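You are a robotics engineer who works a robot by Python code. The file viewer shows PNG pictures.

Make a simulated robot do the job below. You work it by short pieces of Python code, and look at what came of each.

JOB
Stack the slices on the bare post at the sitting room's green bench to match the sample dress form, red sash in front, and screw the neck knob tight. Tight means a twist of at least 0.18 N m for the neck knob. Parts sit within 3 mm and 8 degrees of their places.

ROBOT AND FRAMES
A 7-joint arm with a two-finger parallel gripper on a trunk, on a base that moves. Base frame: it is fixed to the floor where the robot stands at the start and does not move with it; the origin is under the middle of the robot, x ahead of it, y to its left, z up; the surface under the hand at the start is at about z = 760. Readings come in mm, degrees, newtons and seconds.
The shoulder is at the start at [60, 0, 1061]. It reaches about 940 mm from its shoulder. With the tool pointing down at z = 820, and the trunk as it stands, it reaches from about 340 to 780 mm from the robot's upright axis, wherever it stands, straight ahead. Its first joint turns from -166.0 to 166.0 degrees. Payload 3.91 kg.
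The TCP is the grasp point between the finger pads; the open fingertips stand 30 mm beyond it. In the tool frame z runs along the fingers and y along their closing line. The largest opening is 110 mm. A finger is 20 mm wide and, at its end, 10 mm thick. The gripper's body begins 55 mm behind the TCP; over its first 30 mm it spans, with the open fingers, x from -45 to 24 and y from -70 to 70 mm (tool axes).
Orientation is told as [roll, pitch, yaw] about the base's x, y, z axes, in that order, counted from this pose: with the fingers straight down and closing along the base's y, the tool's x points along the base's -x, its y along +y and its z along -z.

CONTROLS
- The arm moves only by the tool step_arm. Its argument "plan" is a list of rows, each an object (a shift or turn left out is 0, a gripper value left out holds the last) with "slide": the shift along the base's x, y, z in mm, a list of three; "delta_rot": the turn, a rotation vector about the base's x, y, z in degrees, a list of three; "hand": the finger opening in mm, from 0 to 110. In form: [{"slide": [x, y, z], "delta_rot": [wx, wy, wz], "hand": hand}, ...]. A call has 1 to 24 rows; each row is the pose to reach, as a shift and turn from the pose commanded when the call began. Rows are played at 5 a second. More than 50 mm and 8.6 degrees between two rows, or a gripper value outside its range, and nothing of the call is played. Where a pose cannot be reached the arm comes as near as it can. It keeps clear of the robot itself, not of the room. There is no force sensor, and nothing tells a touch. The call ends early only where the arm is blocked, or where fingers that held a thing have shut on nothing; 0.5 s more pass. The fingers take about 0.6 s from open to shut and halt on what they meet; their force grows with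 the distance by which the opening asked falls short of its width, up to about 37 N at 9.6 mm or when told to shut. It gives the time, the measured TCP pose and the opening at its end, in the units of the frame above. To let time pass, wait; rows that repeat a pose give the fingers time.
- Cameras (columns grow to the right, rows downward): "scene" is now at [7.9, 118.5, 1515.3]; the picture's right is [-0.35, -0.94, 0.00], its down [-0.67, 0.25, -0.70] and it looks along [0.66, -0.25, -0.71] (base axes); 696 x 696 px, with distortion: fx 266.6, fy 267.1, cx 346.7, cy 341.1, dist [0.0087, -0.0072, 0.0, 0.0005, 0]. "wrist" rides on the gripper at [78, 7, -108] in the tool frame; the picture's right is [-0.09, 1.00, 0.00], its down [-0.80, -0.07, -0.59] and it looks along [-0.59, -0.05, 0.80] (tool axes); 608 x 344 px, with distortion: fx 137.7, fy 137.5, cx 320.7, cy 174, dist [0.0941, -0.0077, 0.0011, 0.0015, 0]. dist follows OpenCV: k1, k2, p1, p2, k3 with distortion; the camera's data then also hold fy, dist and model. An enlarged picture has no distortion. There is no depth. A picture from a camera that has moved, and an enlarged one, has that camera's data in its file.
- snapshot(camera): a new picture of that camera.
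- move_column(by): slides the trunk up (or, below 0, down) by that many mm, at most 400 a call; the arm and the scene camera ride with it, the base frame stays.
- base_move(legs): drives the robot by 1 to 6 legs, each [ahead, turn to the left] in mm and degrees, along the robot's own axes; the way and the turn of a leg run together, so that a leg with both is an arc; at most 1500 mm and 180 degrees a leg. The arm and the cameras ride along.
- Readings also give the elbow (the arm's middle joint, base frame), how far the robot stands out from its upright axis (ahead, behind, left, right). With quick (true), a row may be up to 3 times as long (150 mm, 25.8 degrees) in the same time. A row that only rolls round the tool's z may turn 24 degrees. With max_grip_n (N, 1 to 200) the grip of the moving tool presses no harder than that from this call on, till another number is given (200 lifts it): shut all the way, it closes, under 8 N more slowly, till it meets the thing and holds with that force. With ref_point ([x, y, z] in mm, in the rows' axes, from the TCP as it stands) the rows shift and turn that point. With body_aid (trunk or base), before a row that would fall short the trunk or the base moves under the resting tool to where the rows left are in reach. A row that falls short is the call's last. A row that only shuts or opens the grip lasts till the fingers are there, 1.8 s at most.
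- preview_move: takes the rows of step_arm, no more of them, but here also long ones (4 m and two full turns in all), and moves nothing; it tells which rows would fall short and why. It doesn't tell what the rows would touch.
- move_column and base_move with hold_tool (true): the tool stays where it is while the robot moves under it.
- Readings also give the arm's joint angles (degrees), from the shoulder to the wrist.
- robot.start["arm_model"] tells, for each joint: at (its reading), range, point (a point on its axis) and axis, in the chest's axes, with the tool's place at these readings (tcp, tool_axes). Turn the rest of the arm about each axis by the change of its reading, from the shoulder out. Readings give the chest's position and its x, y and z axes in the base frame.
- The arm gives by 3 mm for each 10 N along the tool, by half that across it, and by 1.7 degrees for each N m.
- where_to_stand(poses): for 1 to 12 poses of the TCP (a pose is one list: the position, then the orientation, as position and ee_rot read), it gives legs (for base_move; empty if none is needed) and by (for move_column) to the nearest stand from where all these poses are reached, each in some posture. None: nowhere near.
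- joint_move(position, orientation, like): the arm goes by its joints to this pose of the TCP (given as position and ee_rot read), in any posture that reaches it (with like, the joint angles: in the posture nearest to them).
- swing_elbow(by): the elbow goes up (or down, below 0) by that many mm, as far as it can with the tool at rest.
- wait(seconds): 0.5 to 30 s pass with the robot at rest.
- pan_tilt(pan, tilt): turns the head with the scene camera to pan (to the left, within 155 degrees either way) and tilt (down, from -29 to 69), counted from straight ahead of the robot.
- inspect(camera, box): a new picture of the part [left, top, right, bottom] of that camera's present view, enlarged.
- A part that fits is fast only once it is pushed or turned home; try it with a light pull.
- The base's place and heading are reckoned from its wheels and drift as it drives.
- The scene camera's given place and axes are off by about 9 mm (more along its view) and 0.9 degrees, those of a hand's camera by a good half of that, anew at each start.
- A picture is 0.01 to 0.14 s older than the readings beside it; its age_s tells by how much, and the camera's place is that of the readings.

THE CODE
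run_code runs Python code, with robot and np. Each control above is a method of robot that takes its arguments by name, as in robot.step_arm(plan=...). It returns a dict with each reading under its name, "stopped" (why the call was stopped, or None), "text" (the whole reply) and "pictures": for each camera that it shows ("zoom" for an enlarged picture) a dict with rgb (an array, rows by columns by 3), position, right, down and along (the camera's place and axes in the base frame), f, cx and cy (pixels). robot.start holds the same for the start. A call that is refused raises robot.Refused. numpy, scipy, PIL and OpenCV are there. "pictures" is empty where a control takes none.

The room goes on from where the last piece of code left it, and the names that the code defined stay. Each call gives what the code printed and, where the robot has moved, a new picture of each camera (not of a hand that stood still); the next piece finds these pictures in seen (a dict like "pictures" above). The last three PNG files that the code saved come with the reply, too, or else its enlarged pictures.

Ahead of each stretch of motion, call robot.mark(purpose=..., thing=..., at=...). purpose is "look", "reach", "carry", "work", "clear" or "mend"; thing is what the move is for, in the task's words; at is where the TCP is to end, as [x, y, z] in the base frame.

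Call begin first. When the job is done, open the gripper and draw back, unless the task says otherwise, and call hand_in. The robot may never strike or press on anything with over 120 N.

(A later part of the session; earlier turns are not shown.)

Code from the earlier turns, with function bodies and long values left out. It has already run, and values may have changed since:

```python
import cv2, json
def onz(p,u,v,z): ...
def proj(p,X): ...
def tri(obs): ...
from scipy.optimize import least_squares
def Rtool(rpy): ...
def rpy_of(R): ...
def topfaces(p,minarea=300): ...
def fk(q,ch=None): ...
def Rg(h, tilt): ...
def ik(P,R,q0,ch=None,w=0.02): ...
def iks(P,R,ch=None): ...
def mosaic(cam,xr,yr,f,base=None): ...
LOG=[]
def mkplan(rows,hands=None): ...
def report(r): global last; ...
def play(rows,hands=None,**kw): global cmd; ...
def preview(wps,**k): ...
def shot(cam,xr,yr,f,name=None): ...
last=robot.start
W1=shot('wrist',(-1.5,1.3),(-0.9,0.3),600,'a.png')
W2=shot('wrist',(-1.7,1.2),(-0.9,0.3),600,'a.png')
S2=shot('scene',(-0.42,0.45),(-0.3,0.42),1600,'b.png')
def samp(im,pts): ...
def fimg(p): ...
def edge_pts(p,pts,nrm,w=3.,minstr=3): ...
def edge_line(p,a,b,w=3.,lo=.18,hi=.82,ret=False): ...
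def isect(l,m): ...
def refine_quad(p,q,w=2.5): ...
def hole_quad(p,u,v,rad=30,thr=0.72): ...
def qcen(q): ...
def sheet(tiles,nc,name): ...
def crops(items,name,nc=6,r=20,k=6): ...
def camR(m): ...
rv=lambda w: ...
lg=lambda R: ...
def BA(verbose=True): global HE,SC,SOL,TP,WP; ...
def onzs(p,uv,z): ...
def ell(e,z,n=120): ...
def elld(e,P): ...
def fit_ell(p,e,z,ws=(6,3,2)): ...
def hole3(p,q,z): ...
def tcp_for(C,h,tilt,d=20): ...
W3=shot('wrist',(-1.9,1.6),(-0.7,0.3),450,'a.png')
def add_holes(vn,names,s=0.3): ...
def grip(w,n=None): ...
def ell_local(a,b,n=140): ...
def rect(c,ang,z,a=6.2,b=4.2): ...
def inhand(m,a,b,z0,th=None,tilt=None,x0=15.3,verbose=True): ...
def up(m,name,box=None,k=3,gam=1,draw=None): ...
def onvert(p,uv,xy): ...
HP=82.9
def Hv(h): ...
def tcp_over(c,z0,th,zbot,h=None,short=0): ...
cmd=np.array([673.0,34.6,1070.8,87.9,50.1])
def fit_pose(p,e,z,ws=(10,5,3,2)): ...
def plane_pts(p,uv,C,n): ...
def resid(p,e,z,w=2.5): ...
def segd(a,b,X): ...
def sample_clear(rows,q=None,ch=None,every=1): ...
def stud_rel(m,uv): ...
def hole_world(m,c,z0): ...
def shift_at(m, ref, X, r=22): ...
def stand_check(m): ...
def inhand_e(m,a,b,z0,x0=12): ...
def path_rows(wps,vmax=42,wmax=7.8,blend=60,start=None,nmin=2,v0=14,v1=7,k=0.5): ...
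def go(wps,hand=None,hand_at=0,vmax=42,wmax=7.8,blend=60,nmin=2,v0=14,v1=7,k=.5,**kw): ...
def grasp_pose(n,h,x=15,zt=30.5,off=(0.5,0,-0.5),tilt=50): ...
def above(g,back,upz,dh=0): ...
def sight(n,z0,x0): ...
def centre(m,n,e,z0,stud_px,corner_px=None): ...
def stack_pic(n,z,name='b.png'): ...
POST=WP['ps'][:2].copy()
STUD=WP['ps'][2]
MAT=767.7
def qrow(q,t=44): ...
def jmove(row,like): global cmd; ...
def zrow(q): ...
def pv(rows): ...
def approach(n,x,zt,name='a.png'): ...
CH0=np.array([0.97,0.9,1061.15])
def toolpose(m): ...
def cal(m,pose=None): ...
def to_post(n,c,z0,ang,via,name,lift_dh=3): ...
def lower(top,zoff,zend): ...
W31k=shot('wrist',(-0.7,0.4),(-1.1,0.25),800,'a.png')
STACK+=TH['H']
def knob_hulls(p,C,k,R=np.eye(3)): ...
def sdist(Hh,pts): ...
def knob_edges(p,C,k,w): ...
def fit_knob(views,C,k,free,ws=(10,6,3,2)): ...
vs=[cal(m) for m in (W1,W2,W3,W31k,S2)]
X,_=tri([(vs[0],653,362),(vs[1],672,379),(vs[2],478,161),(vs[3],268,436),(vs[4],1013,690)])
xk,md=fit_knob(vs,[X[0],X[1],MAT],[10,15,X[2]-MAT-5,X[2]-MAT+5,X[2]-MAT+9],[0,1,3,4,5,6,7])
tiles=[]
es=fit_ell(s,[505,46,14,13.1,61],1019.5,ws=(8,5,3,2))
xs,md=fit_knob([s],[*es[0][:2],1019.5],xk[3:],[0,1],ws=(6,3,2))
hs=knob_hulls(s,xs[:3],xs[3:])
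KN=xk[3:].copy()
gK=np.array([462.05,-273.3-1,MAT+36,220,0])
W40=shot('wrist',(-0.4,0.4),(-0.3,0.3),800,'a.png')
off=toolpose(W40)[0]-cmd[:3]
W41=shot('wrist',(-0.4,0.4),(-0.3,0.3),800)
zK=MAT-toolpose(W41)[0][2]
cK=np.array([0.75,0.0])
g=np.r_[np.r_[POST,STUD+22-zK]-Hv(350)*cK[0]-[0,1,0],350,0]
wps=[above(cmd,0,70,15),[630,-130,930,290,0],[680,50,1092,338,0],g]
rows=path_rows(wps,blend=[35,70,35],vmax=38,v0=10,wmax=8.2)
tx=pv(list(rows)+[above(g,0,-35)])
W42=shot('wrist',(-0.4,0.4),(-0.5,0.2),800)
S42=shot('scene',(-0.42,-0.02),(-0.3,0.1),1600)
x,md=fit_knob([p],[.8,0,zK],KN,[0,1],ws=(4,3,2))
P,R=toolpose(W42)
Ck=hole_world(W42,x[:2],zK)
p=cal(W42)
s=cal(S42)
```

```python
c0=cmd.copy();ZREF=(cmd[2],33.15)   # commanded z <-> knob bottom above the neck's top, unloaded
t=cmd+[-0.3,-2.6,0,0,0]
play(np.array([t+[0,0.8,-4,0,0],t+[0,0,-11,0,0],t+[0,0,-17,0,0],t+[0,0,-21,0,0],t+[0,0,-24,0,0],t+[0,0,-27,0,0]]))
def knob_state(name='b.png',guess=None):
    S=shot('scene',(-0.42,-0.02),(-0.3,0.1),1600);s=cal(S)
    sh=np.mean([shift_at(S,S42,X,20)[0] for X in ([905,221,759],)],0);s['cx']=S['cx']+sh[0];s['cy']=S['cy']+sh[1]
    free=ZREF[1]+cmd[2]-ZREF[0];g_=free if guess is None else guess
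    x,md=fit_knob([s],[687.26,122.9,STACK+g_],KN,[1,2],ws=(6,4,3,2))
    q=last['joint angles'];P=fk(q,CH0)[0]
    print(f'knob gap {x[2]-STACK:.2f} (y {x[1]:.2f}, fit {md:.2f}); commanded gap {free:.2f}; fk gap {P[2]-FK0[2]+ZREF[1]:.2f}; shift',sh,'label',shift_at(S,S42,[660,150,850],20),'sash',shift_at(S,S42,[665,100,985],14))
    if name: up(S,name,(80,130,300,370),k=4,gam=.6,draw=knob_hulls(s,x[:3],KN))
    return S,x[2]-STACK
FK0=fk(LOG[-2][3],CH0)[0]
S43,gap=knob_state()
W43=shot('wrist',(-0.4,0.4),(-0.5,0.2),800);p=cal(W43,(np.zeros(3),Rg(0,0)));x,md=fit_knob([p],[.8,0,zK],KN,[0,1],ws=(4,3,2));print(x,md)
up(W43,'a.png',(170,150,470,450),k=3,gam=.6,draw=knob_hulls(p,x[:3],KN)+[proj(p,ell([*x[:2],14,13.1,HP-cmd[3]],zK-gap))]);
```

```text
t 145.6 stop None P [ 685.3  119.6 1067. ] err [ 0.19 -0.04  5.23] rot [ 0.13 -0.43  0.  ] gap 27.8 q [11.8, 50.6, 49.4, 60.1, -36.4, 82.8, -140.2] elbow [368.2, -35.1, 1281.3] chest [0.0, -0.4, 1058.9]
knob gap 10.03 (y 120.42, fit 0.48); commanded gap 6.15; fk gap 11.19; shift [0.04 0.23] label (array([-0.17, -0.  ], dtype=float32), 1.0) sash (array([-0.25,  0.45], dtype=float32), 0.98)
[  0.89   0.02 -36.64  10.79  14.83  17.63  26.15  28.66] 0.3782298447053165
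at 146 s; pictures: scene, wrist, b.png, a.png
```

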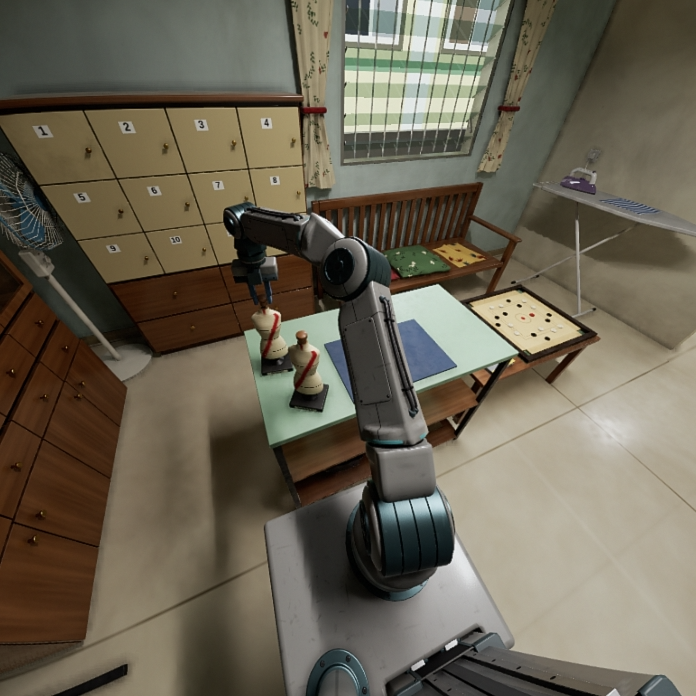

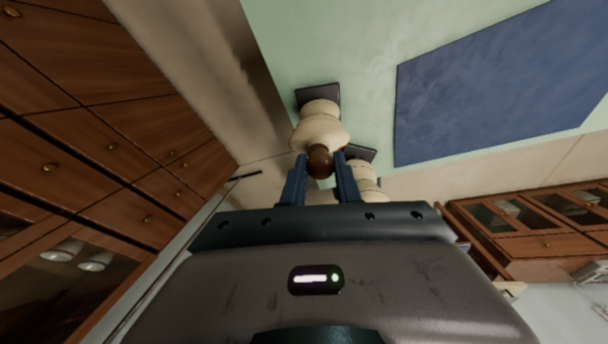

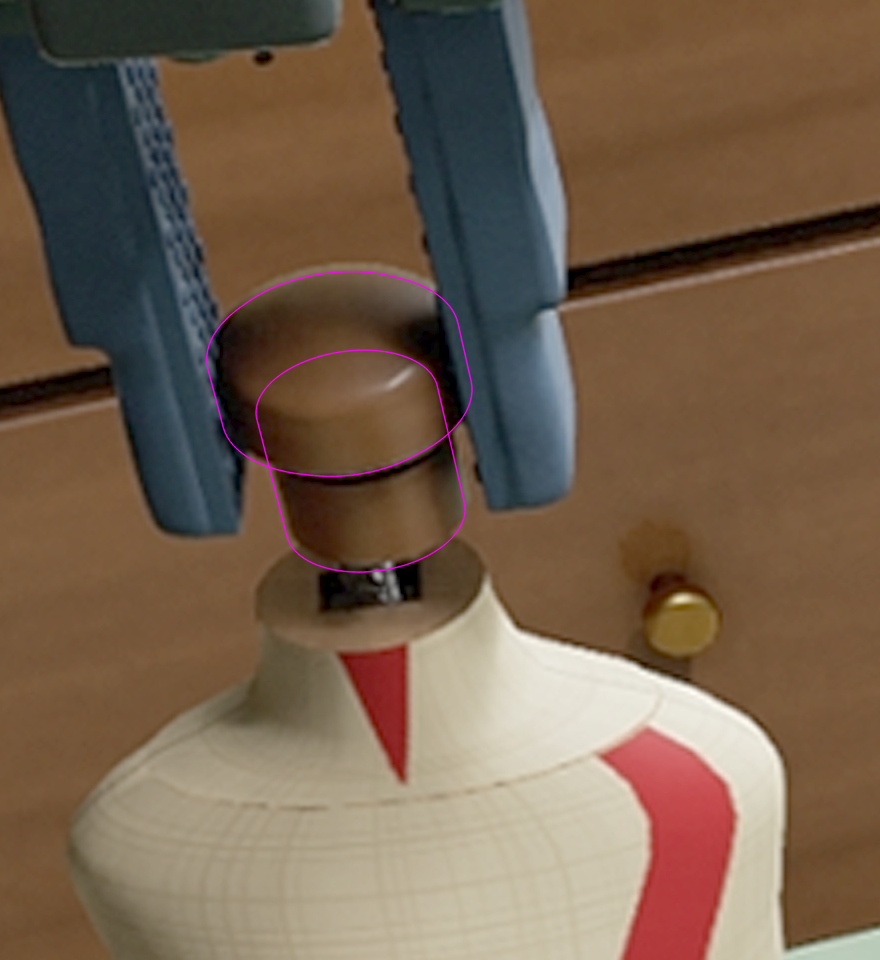

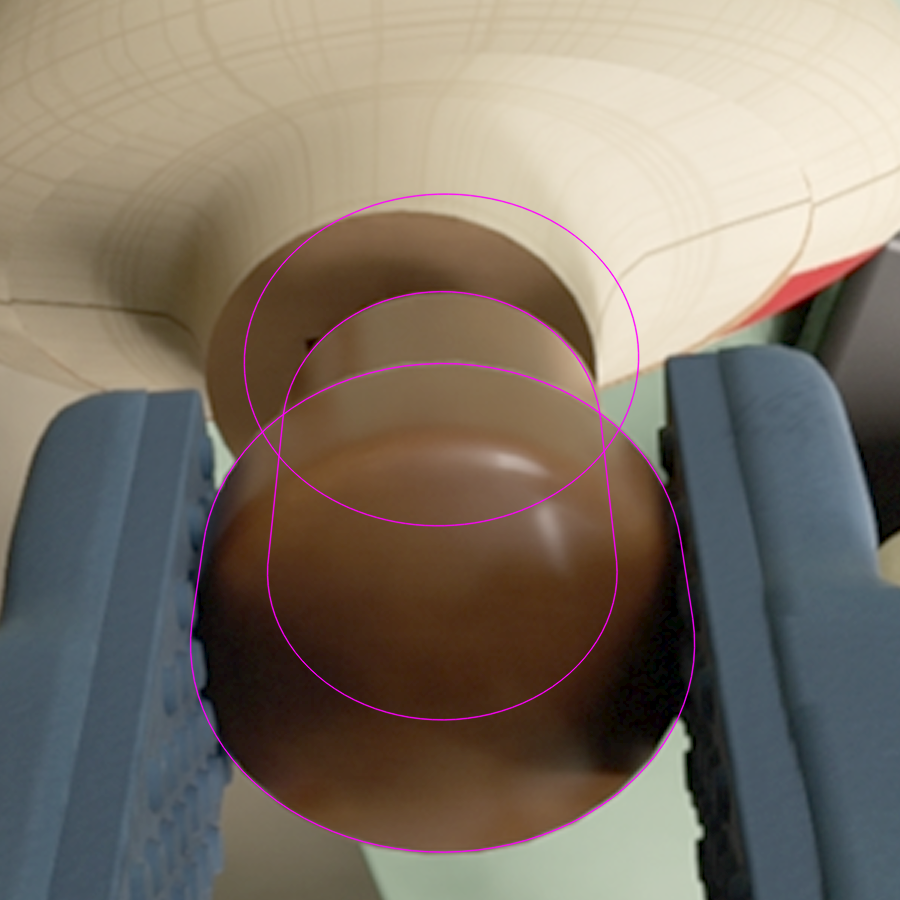

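```python
def rel_knob(W,S,d0,gap0,show=True):
    # knob bottom relative to the neck's top centre (base axes), from both cameras
    P,R=toolpose(W);p0=cal(W,(np.zeros(3),Rg(0,0)));x,md=fit_knob([p0],[*cK,zK],KN,[0,1],ws=(4,3,2))
    Ck=hole_world(W,x[:2],zK);p=cal(W);s=cal(S)
    en,kn=fit_pose(p,[*(Ck[:2]-d0),14.02,13.1,HP],Ck[2]-gap0,ws=(8,5,3,2));Nw=np.r_[en[:2],Ck[2]-gap0]
    es,ks=fit_pose(s,[687.26,122.87,14,13.1,HP],STACK,ws=(3,2));Ns=np.r_[es[:2],STACK]
    xs,ms=fit_knob([s],Ns+[*d0,gap0],KN,[1,2],ws=(6,4,3,2))
    uw=Nw-p['position'];us=xs[:3]-s['position']
    A=np.zeros((3,3));b=np.zeros(3)
    for o,u in ((Ck-Nw,uw),(xs[:3]-Ns,us)):
        u=u/np.linalg.norm(u);M=np.eye(3)-np.outer(u,u);A+=M;b+=M@o
    d=np.linalg.solve(A,b);print('in hand',x[:2],'wrist',Ck-Nw,kn,'scene',xs[:3]-Ns,ks,round(ms,2),'=> knob-neck',d,'off',P-W['cmd'][:3])
    if show:
        sheet([up(W,None,(170,150,470,450),k=2.4,gam=.6,draw=knob_hulls(p,Ck,KN)+[proj(p,ell(en,Nw[2]))]),up(S,None,(80,140,260,320),k=4,gam=.6,draw=knob_hulls(s,xs[:3],KN)+[proj(s,ell(es,STACK))])],2,'a.png')
    return d
d=rel_knob(W43,S43,np.array([1.3,-2.8]),10.1,False)
robot.mark(purpose='mend',thing='neck knob',at=[686,123,1062])
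t=cmd+[-d[0]*.8,-d[1]*.85,7.0,0,0]
play(np.array([cmd+[0,0,4,0,0],cmd*.8+t*.2+[0,0,5.6,0,0],cmd*.45+t*.55+[0,0,3.15,0,0],cmd*.15+t*.85+[0,0,1.05,0,0],t]))
W44=shot('wrist',(-0.4,0.4),(-0.5,0.2),800);S44=shot('scene',(-0.42,-0.02),(-0.3,0.1),1600)
d=rel_knob(W44,S44,np.array([0,0]),13)
```

```text
in hand [0.89 0.02] wrist [ 0.47 -3.02 10.1 ] 73 scene [ 1.3  -3.1  10.07] 84 0.38 => knob-neck [ 0.68 -3.09 10.51] off [0.65 0.19 4.83]
t 146.7 stop None P [ 683.6  122.4 1069.9] err [-0.97  0.13  1.13] rot [-0.23 -0.16  0.1 ] gap 27.8 q [11.3, 50.5, 49.4, 59.6, -36.3, 83.6, -140.2] elbow [367.2, -33.7, 1282.4] chest [0.5, -0.4, 1058.7]
in hand [0.92 0.01] wrist [-0.98 -1.13 13.  ] 82 scene [ 0.   -1.16 13.27] 83 0.25 => knob-neck [-0.63 -1.19 13.71] off [-0.21  0.83  0.97]
at 147 s; pictures: scene, wrist, a.png
```

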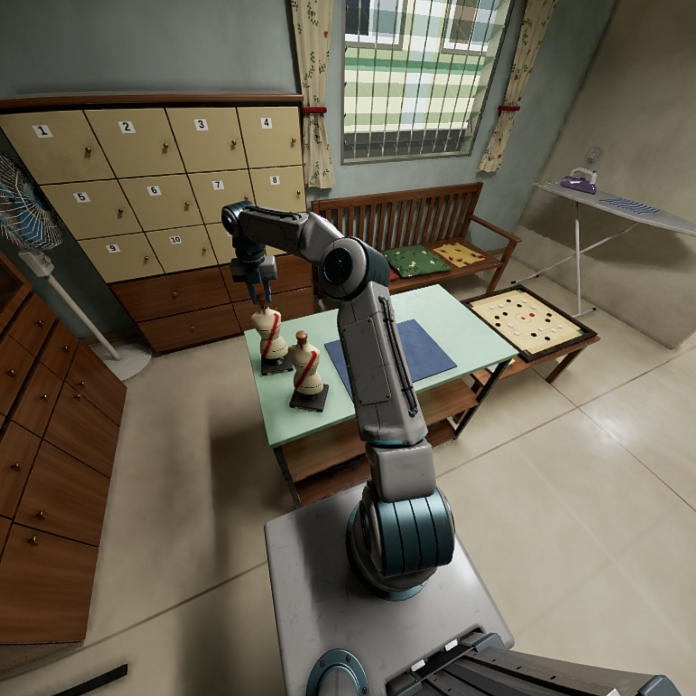

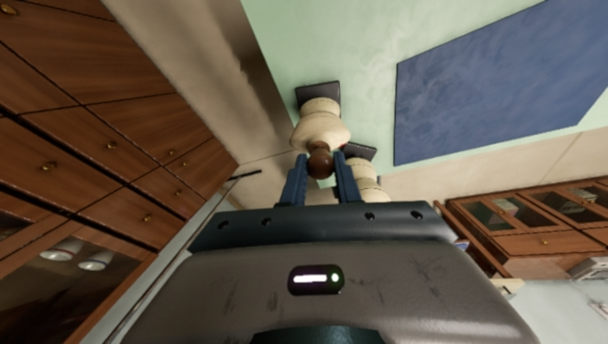

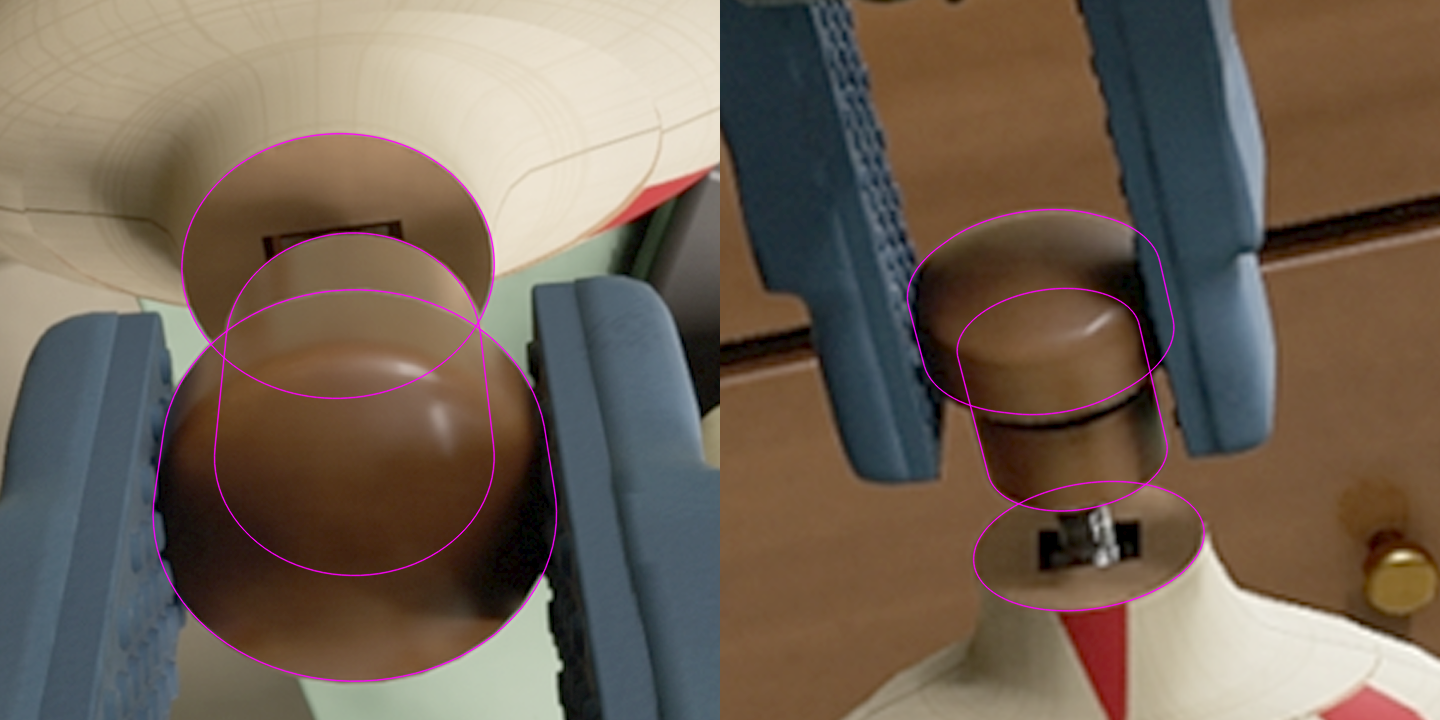

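```python
robot.mark(purpose='carry',thing='neck knob',at=[686,123,1062])
t=cmd+[0.45,1.1,0,0,0]
play(np.array([t+[-.2,-.5,-0.8,0,0],t+[0,0,-2,0,0],t+[0,0,-3.6,0,0],t+[0,0,-5.3,0,0],t+[0,0,-7,0,0]]))
W45=shot('wrist',(-0.4,0.4),(-0.5,0.2),800);S45=shot('scene',(-0.42,-0.02),(-0.3,0.1),1600)
g0=fk(last['joint angles'],CH0)[0][2]-FK0[2]+ZREF[1]-0.5;print(g0)
d=rel_knob(W45,S45,np.array([0,0]),g0)
```

```text
t 148.0 stop None P [ 685.7  124.4 1062.5] err [0.68 1.03 0.73] rot [-0.23 -0.16  0.1 ] gap 27.8 q [11.1, 51.0, 49.1, 59.8, -36.5, 83.0, -139.9] elbow [371.1, -31.2, 1280.6] chest [0.4, -0.5, 1058.7]
7.077856009564719
in hand [0.9  0.01] wrist [0.64 0.56 7.08] 75 scene [0.   0.68 6.82] 80 0.28 => knob-neck [0.37 0.65 6.56] off [0.78 0.85 0.82]
at 148 s; pictures: scene, wrist, a.png
```

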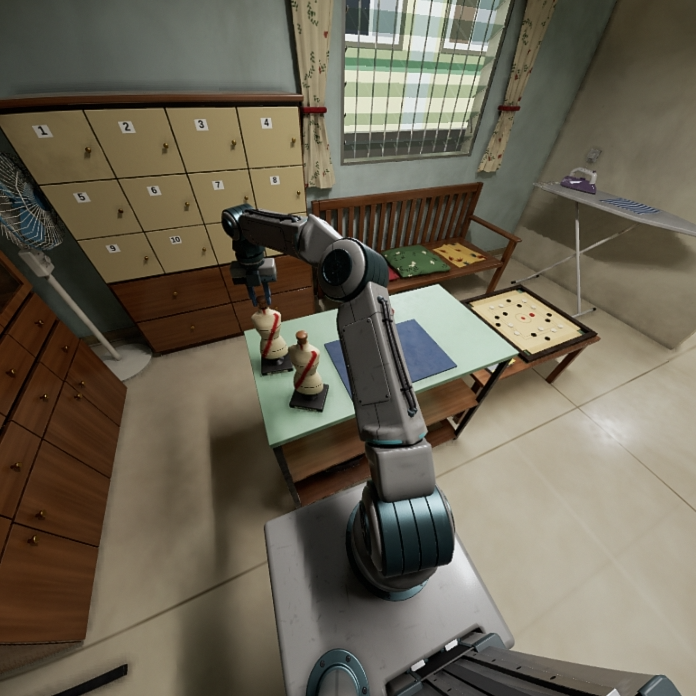

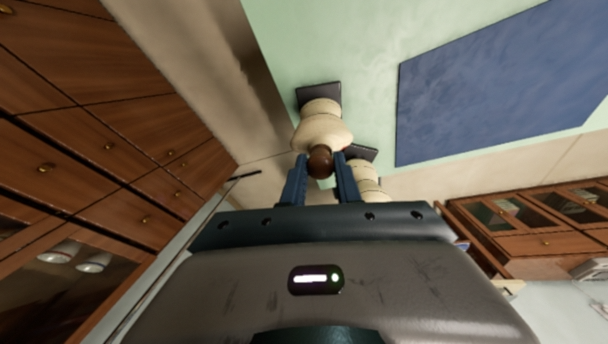

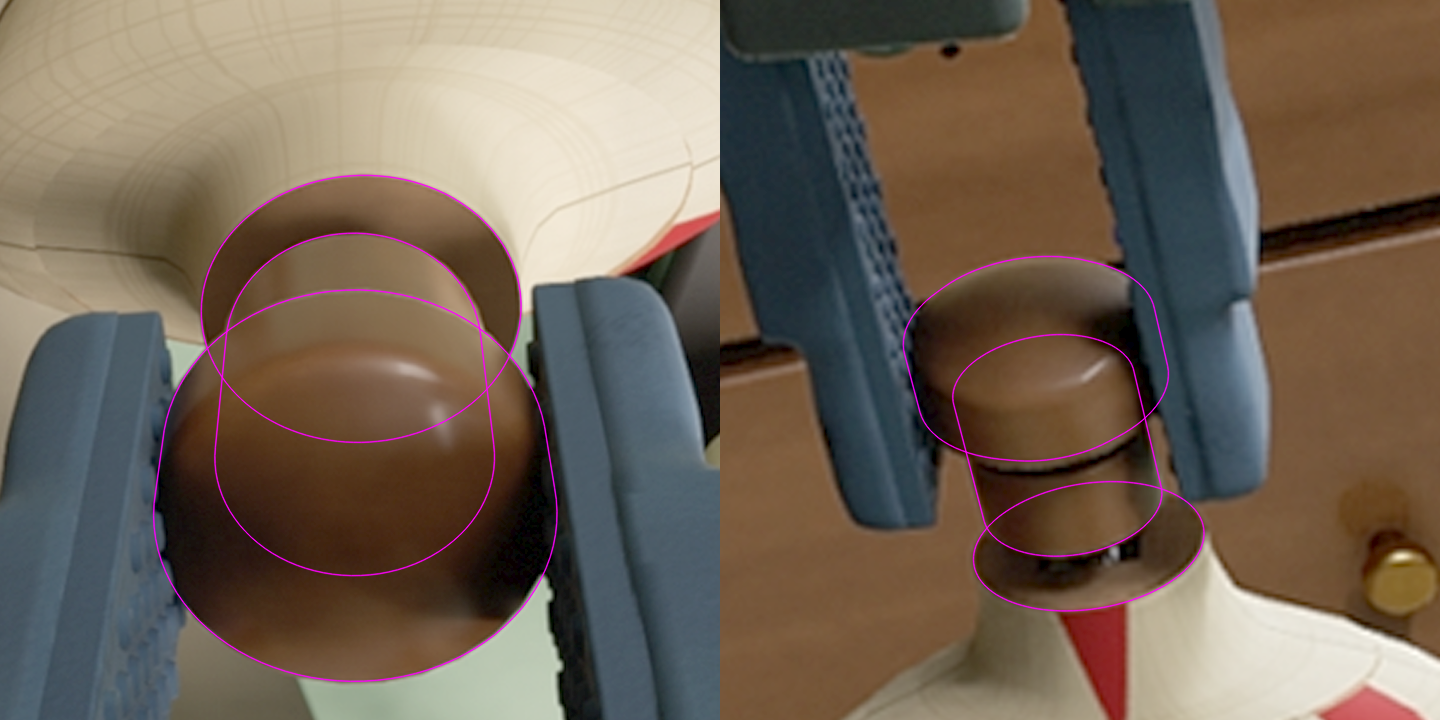

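```python
ZREF=(cmd[2],6.56);FK0=fk(last['joint angles'],CH0)[0]
t=cmd+[-0.3,-0.4,0,0,0]
play(np.array([t+[0,0,-1.7,0,0],t+[0,0,-3.4,0,0],t+[0,0,-5,0,0]]))
def gaps():
    g0=fk(last['joint angles'],CH0)[0][2]-FK0[2]+ZREF[1];print('fk gap',round(g0,2),'commanded gap',round(ZREF[1]+cmd[2]-ZREF[0],2));return g0
W46=shot('wrist',(-0.4,0.4),(-0.5,0.2),800);S46=shot('scene',(-0.42,-0.02),(-0.3,0.1),1600)
d=rel_knob(W46,S46,np.array([0,0]),gaps())
```

```text
t 148.6 stop None P [ 685.1  123.7 1059.7] err [0.38 0.73 2.93] rot [-0.13 -0.18 -0.  ] gap 27.8 q [11.4, 50.9, 49.1, 60.4, -36.4, 82.4, -139.9] elbow [375.0, -35.5, 1279.8] chest [0.4, -0.5, 1058.8]
fk gap 4.61 commanded gap 1.56
in hand [0.89 0.01] wrist [ 0.05 -0.03  4.61] 76 scene [0.   0.05 4.33] 79 0.2 => knob-neck [-0.07  0.03  4.38] off [0.6  0.45 3.65]
at 149 s; pictures: scene, wrist, a.png
```

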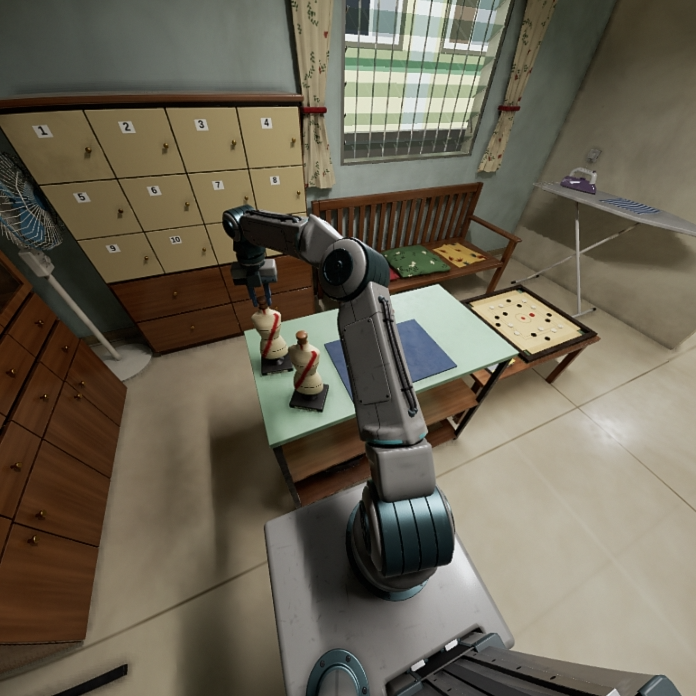

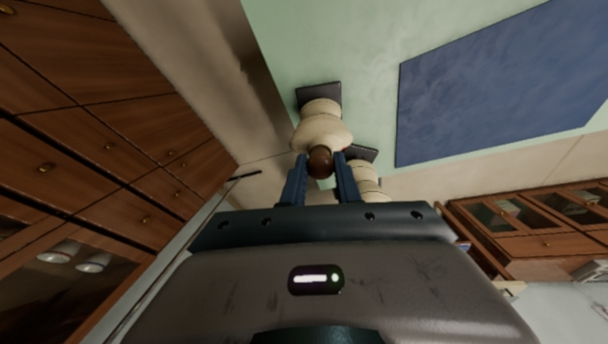

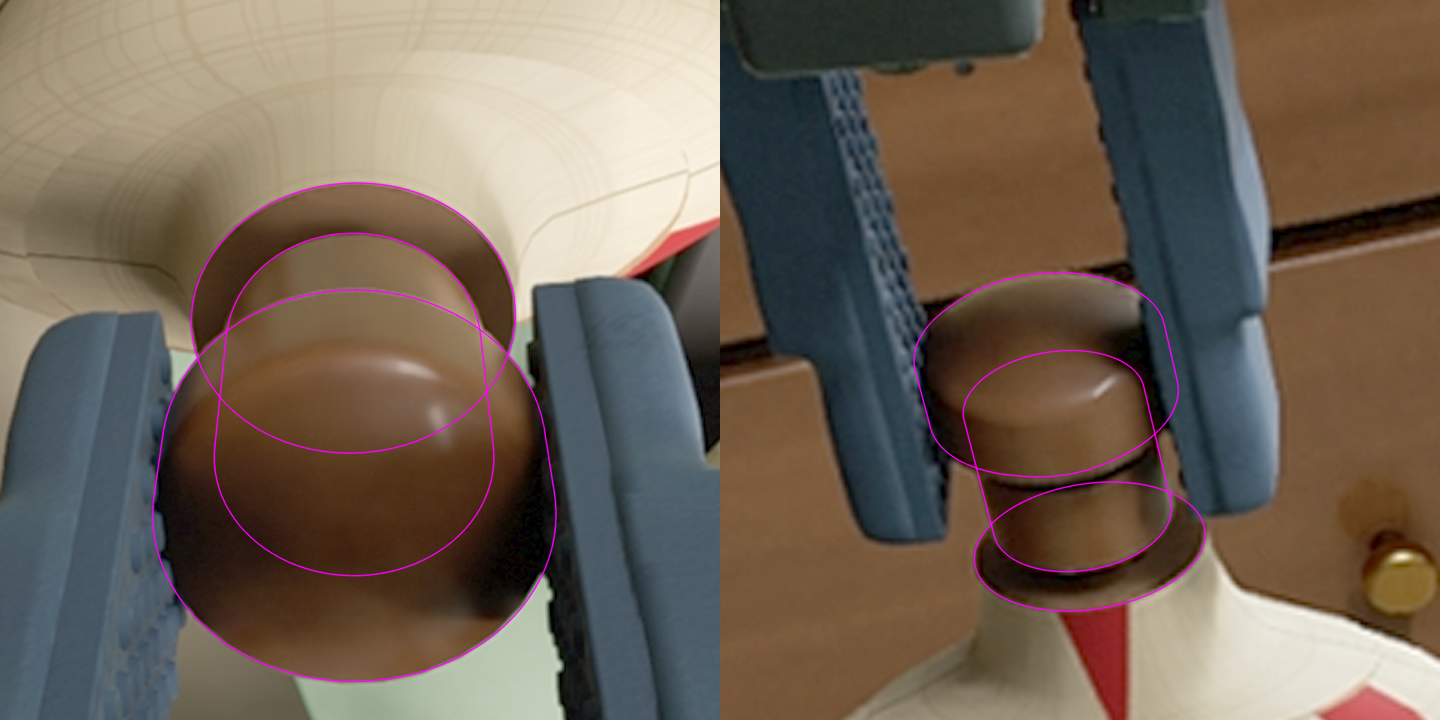

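```python
AXC=cmd[:2]+Hv(cmd[3])[:2]*0.9;print(AXC)
def twist(dh,dz=0,step=20,ecc=0.0,hands=None,**kw):
    n=int(np.ceil(abs(dh)/step));rows=[]
    for i in range(1,n+1):
        h=cmd[3]+dh*i/n;rows.append([*(AXC-Hv(h)[:2]*ecc),cmd[2]+dz*i/n,h,0])
    return play(np.array(rows),hands,**kw)
_mk=mkplan
def mkplan(rows,hands=None):
    plan=_mk(rows,hands)
    for p_,r in zip(plan,rows):
        if abs(r[4]-cmd[4])<1e-9: p_['delta_rot']=[0.,0.,float(r[3]-cmd[3])]
    return plan
def neck_wrist(name='c.png'):
    # with the knob on the stud's axis, the neck rim's place in the hand camera gives the gap
    W=shot('wrist',(-0.4,0.4),(-0.5,0.2),800);p=cal(W,(np.zeros(3),Rg(0,0)))
    x,md=fit_knob([p],[*cK,zK],KN,[0,1],ws=(8,4,3,2));g0=max(0,gaps())
    en,kn=fit_pose(p,[*x[:2],14.02,13.1,HP-cmd[3]],zK-g0,ws=(6,4,3,2))
    g=g0+(en[0]-x[0])*(p['position'][2]-zK+g0)/(x[0]-p['position'][0])*1
    print('knob in hand',x[:2],round(md,2),'neck',en[:2],kn,'=> gap %.2f'%g)
    up(W,name,(170,150,470,450),k=3,gam=.6,draw=knob_hulls(p,x[:3],KN)+[proj(p,ell(en,zK-g0))]);return W,g
robot.mark(purpose='work',thing='neck knob',at=[686,123,1056])
twist(-150,0,19,0.9)
W47,g=neck_wrist();S47,g=knob_state(guess=gaps())
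```

```text
[685.6  122.82]
t 150.7 stop None P [ 686.9  123.5 1059.5] err [0.45 0.38 2.73] rot [-0.02 -0.22  0.3 ] gap 27.8 q [-1.5, 44.8, 19.5, 59.9, -14.0, 77.2, -1.5] elbow [350.3, 20.7, 1304.2] chest [-0.7, 0.5, 1060.2]
fk gap 3.26 commanded gap 1.56
knob in hand [0.91 0.1 ] 0.34 neck [0.89 0.15] 70 => gap 3.29
fk gap 3.26 commanded gap 1.56
knob gap 3.83 (y 122.98, fit 0.28); commanded gap 1.56; fk gap 3.26; shift [-0.45  0.44] label (array([-0.65,  0.65], dtype=float32), 0.998) sash (array([-0.75,  0.67], dtype=float32), 1.0)
at 151 s; pictures: scene, wrist, c.png, b.png
```

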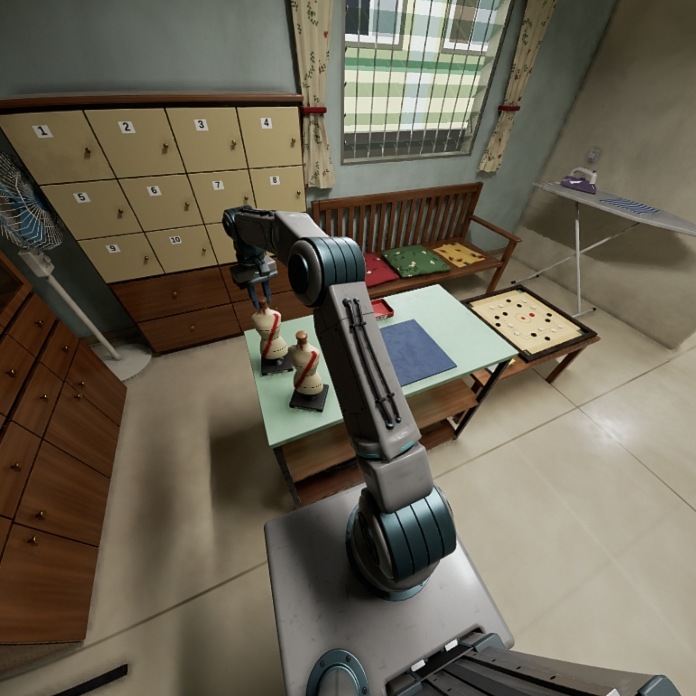

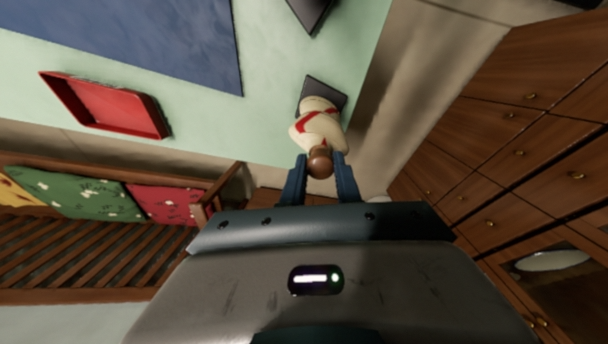

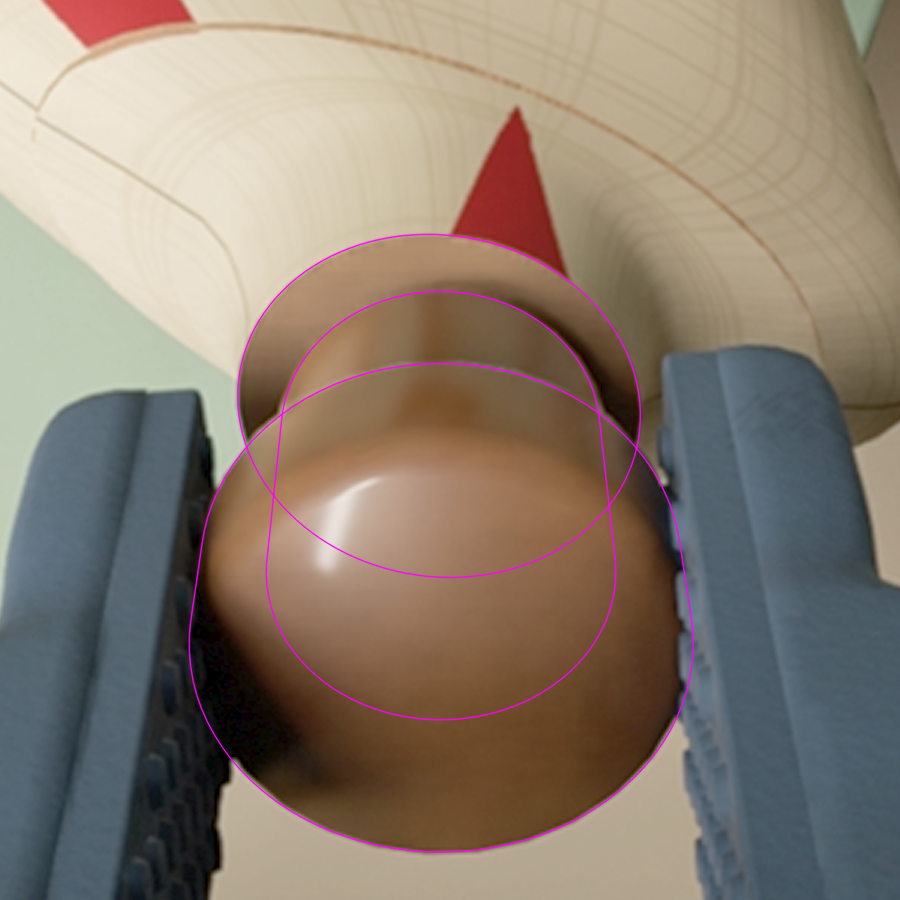

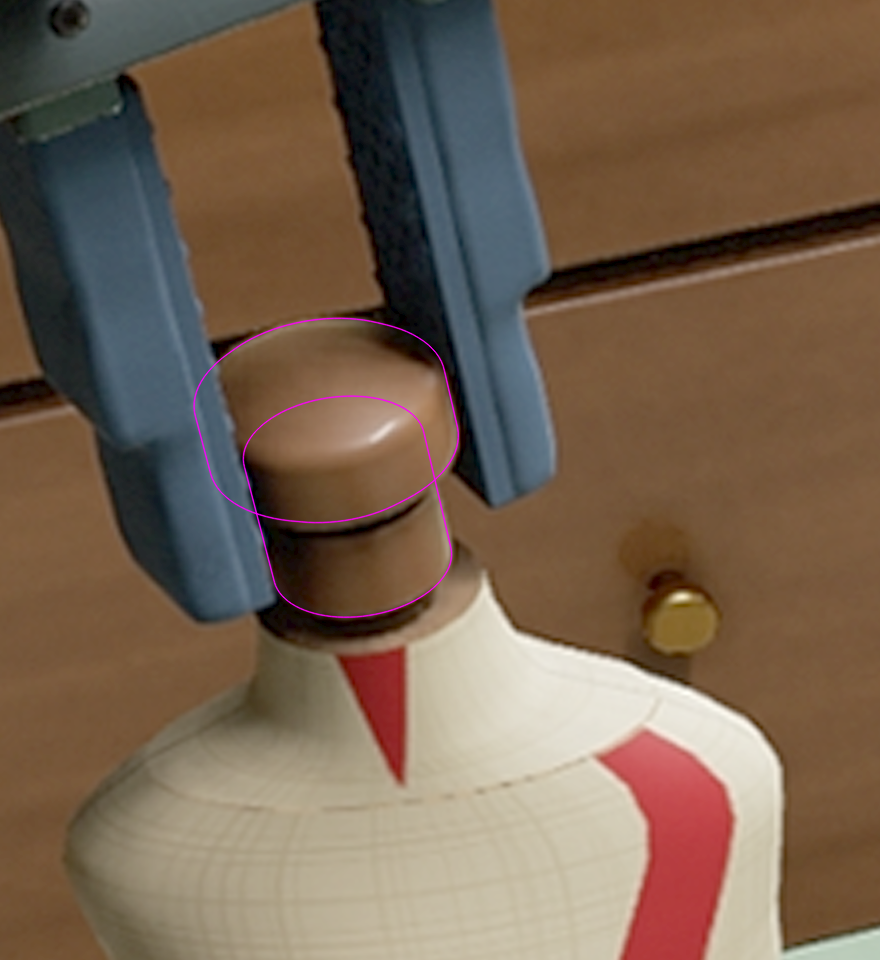

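```python
twist(-150,-0.6,19,0.9)
W48,g=neck_wrist();S48,g=knob_state(guess=gaps());print(last['joints allow a turn about the tool\'s z of'] if 'joints allow a turn about the tool\'s z of' in last else last['text'])
```

```text
t 152.7 stop None P [ 685.6  123.4 1059.5] err [0.57 1.27 3.33] rot [-0.2  -0.09  0.5 ] gap 27.8 q [-16.5, 43.8, -10.7, 60.3, 7.5, 76.5, 136.5] elbow [340.3, 77.0, 1308.6] chest [-0.8, -0.4, 1060.9]
fk gap 2.88 commanded gap 0.96
knob in hand [ 0.84 -0.06] 0.27 neck [ 1.12 -0.16] 67 => gap 2.37
fk gap 2.88 commanded gap 0.96
knob gap 3.53 (y 123.34, fit 0.67); commanded gap 0.96; fk gap 2.88; shift [0.71 0.73] label (array([0.38, 0.69], dtype=float32), 0.978) sash (array([-1.15,  9.63], dtype=float32), 0.975)
[40.0, -340.0]
at 153 s; pictures: scene, wrist, c.png, b.png
```

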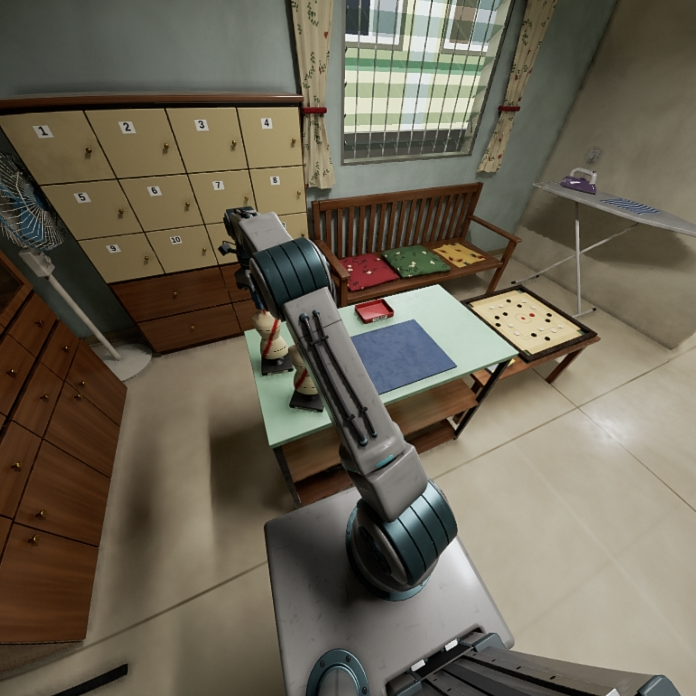

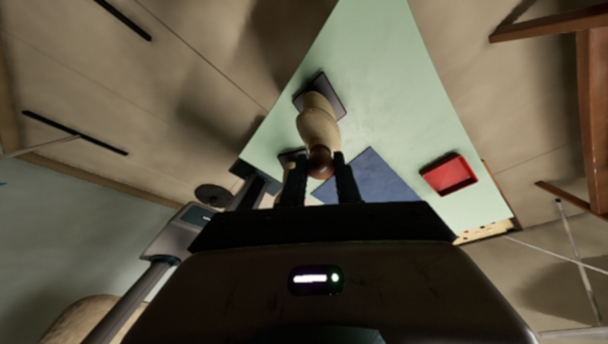

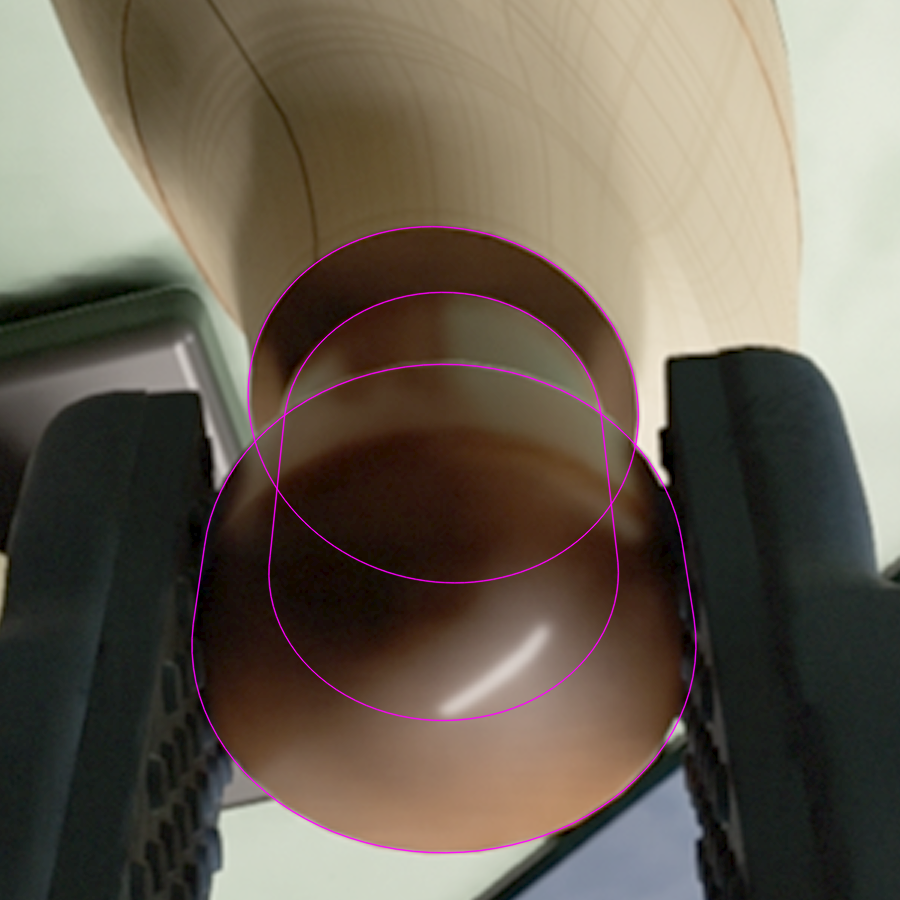

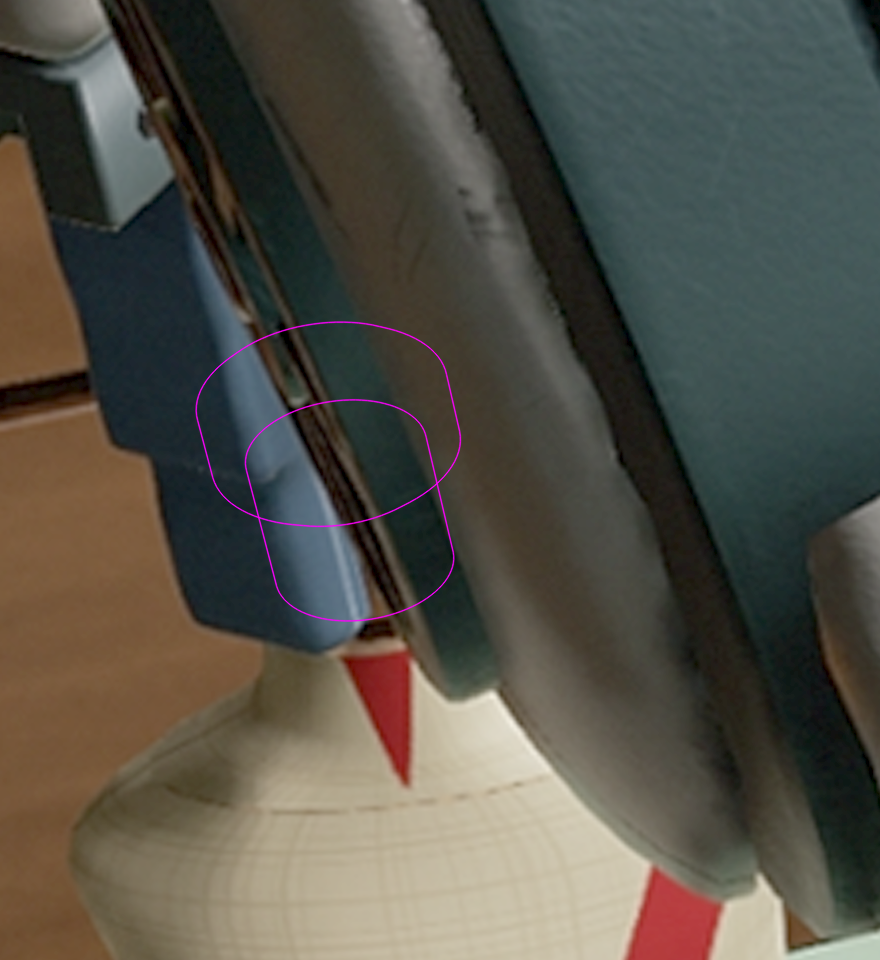

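```python
grip(44)
twist(300,0,23,0.0)
S49,g=knob_state(guess=2.7)
W49=shot('wrist',(-0.4,0.4),(-0.5,0.2),800);p=cal(W49,(np.zeros(3),Rg(0,0)))
hz=gaps();zK2=zK+(g-hz);print(zK2,fit_knob([p],[0,0,zK2],KN,[0,1],ws=(10,6,3,2)),toolpose(W49)[0]-cmd[:3])
```

```text
t 153.3 stop None P [ 685.6  122.5 1056.6] err [0.57 0.37 0.43] rot [-0.22  0.05  0.  ] gap 43.6 q [-16.6, 43.9, -10.8, 60.6, 7.5, 76.3, 136.9] elbow [340.3, 77.0, 1308.6] chest [-0.6, -0.3, 1060.8]
t 156.6 stop None P [ 685.1  123.1 1055.3] err [-0.5   0.28 -0.87] rot [-0.16  0.23  0.3 ] gap 43.6 q [11.2, 51.2, 48.9, 60.5, -36.5, 82.3, -140.0] elbow [370.2, -32.1, 1278.7] chest [-0.5, 0.5, 1060.4]
knob gap 3.41 (y 123.00, fit 0.21); commanded gap 0.96; fk gap 0.36; shift [-0.21  0.37] label (array([-0.34,  0.56], dtype=float32), 0.997) sash (array([-0.21,  0.5 ], dtype=float32), 0.986)
fk gap 0.36 commanded gap 0.96
-33.59636232287397 (array([  0.95,  -0.33, -33.6 ,  10.79,  14.83,  17.63,  26.15,  28.66]), np.float64(0.46648125667275053)) [-0.21  1.42 -0.12]
at 157 s; pictures: scene, wrist, b.png
```

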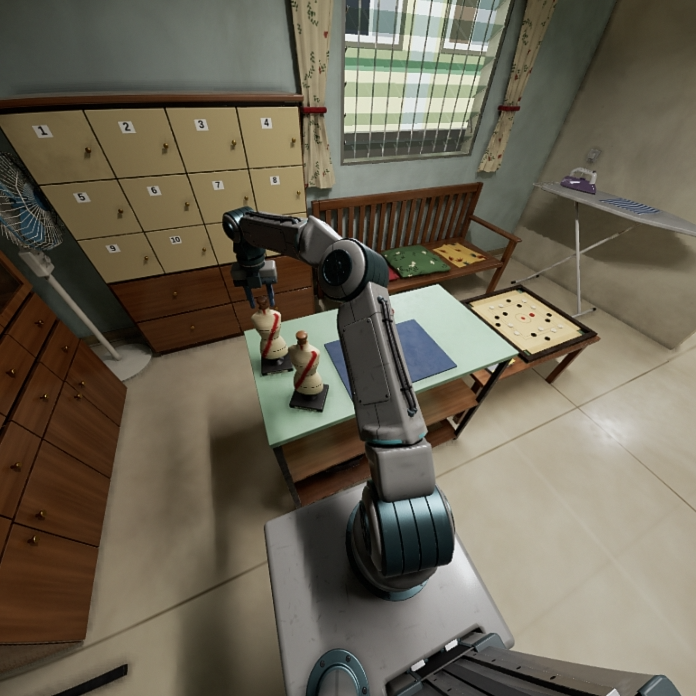

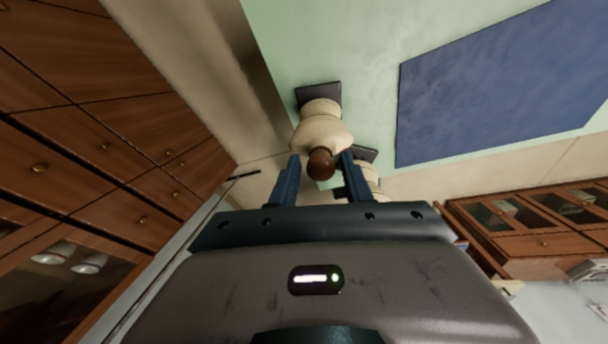

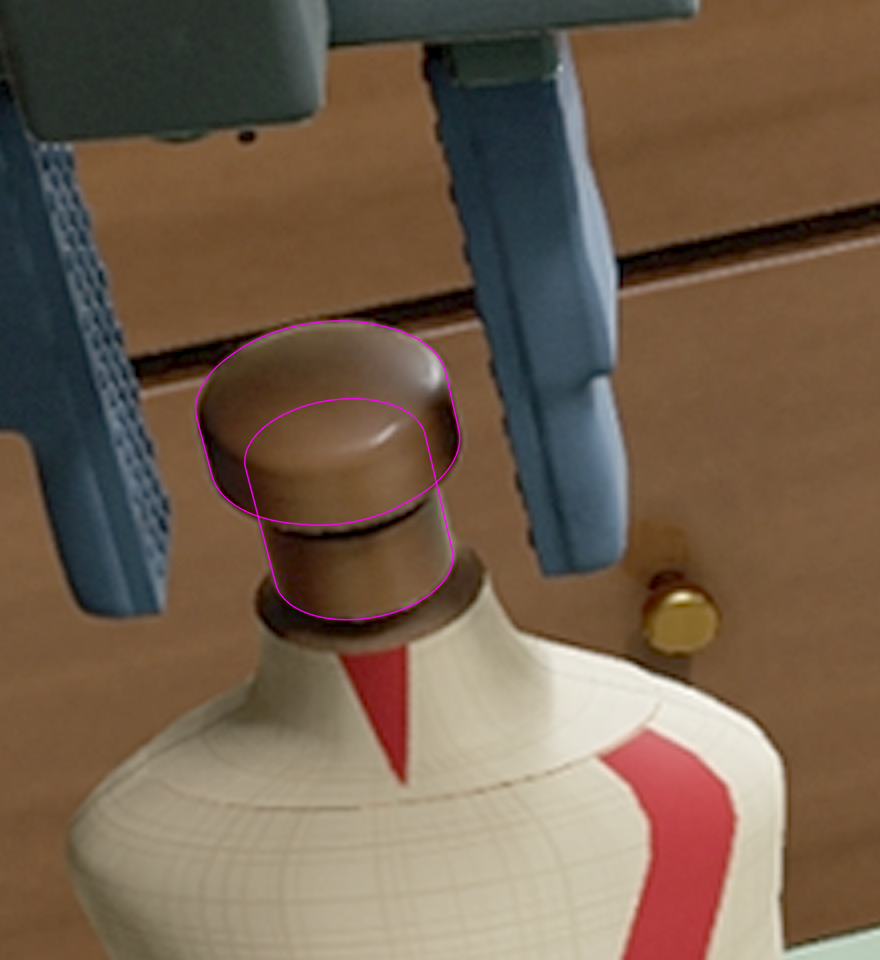

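```python
def scene_gap(S,g0):
    s=cal(S);es,ks=fit_pose(s,[687.26,122.87,14,13.1,HP],STACK,ws=(3,2))
    sh=shift_at(S,S42,[673,124.5,1008],11)[0];s['cx']=S['cx']+sh[0];s['cy']=S['cy']+sh[1]
    x,md=fit_knob([s],[687.26,122.9,STACK+g0],KN,[1,2],ws=(5,3,2));print('scene gap %.2f'%(x[2]-STACK),'y %.2f'%x[1],sh,round(md,2));return x[2]-STACK
for S,g0 in ((S45,6.6),(S46,4.4),(S47,3.7),(S49,3.2)): scene_gap(S,g0)
def dknob(S,ref,z=1040): return shift_at(S,ref,[687,123,z+8],20)[0]-shift_at(S,ref,[673,124.5,1008],11)[0]
print(dknob(S49,S46),dknob(S46,S45),'px per mm',proj(cal(S49),[687,123,1047])-proj(cal(S49),[687,123,1048]))
AXC=AXC+[0.35,-0.15];zK=-33.8;cK=np.array([0.5,0])
grip(0,22)
twist(-300,-1.4,21,0.0)
ZREF=(ZREF[0],ZREF[1]+2.8)
W50,g=neck_wrist()
```

```text
scene gap 6.49 y 123.65 [-0.53 -0.8 ] 0.26
scene gap 4.13 y 123.08 [-0.14 -0.52] 0.18
scene gap 3.85 y 122.85 [-0.71  0.51] 0.27
scene gap 3.22 y 123.03 [-0.25  0.05] 0.21
[0.22 1.46] [2.54 4.7 ] px per mm [[0.42 1.68]]
t 157.5 stop None P [ 685.1  122.6 1055.2] err [-0.5  -0.22 -0.97] rot [-0.18  0.13  0.1 ] gap 28.6 q [11.3, 51.1, 48.8, 60.7, -36.4, 82.1, -140.0] elbow [370.7, -31.1, 1281.6] chest [-0.2, 0.3, 1060.4]
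t 161.0 stop None P [ 685.7  122.1 1055.4] err [-0.25 -0.57  0.63] rot [-0.05 -0.22 -0.3 ] gap 28.6 q [-16.8, 43.8, -11.0, 60.9, 7.7, 75.8, 137.2] elbow [338.3, 76.3, 1307.5] chest [-0.6, 0.0, 1060.0]
fk gap 2.28 commanded gap 2.36
knob in hand [ 0.43 -0.06] 0.22 neck [0.69 0.05] 66 => gap 1.81
at 161 s; pictures: scene, wrist, c.png
```

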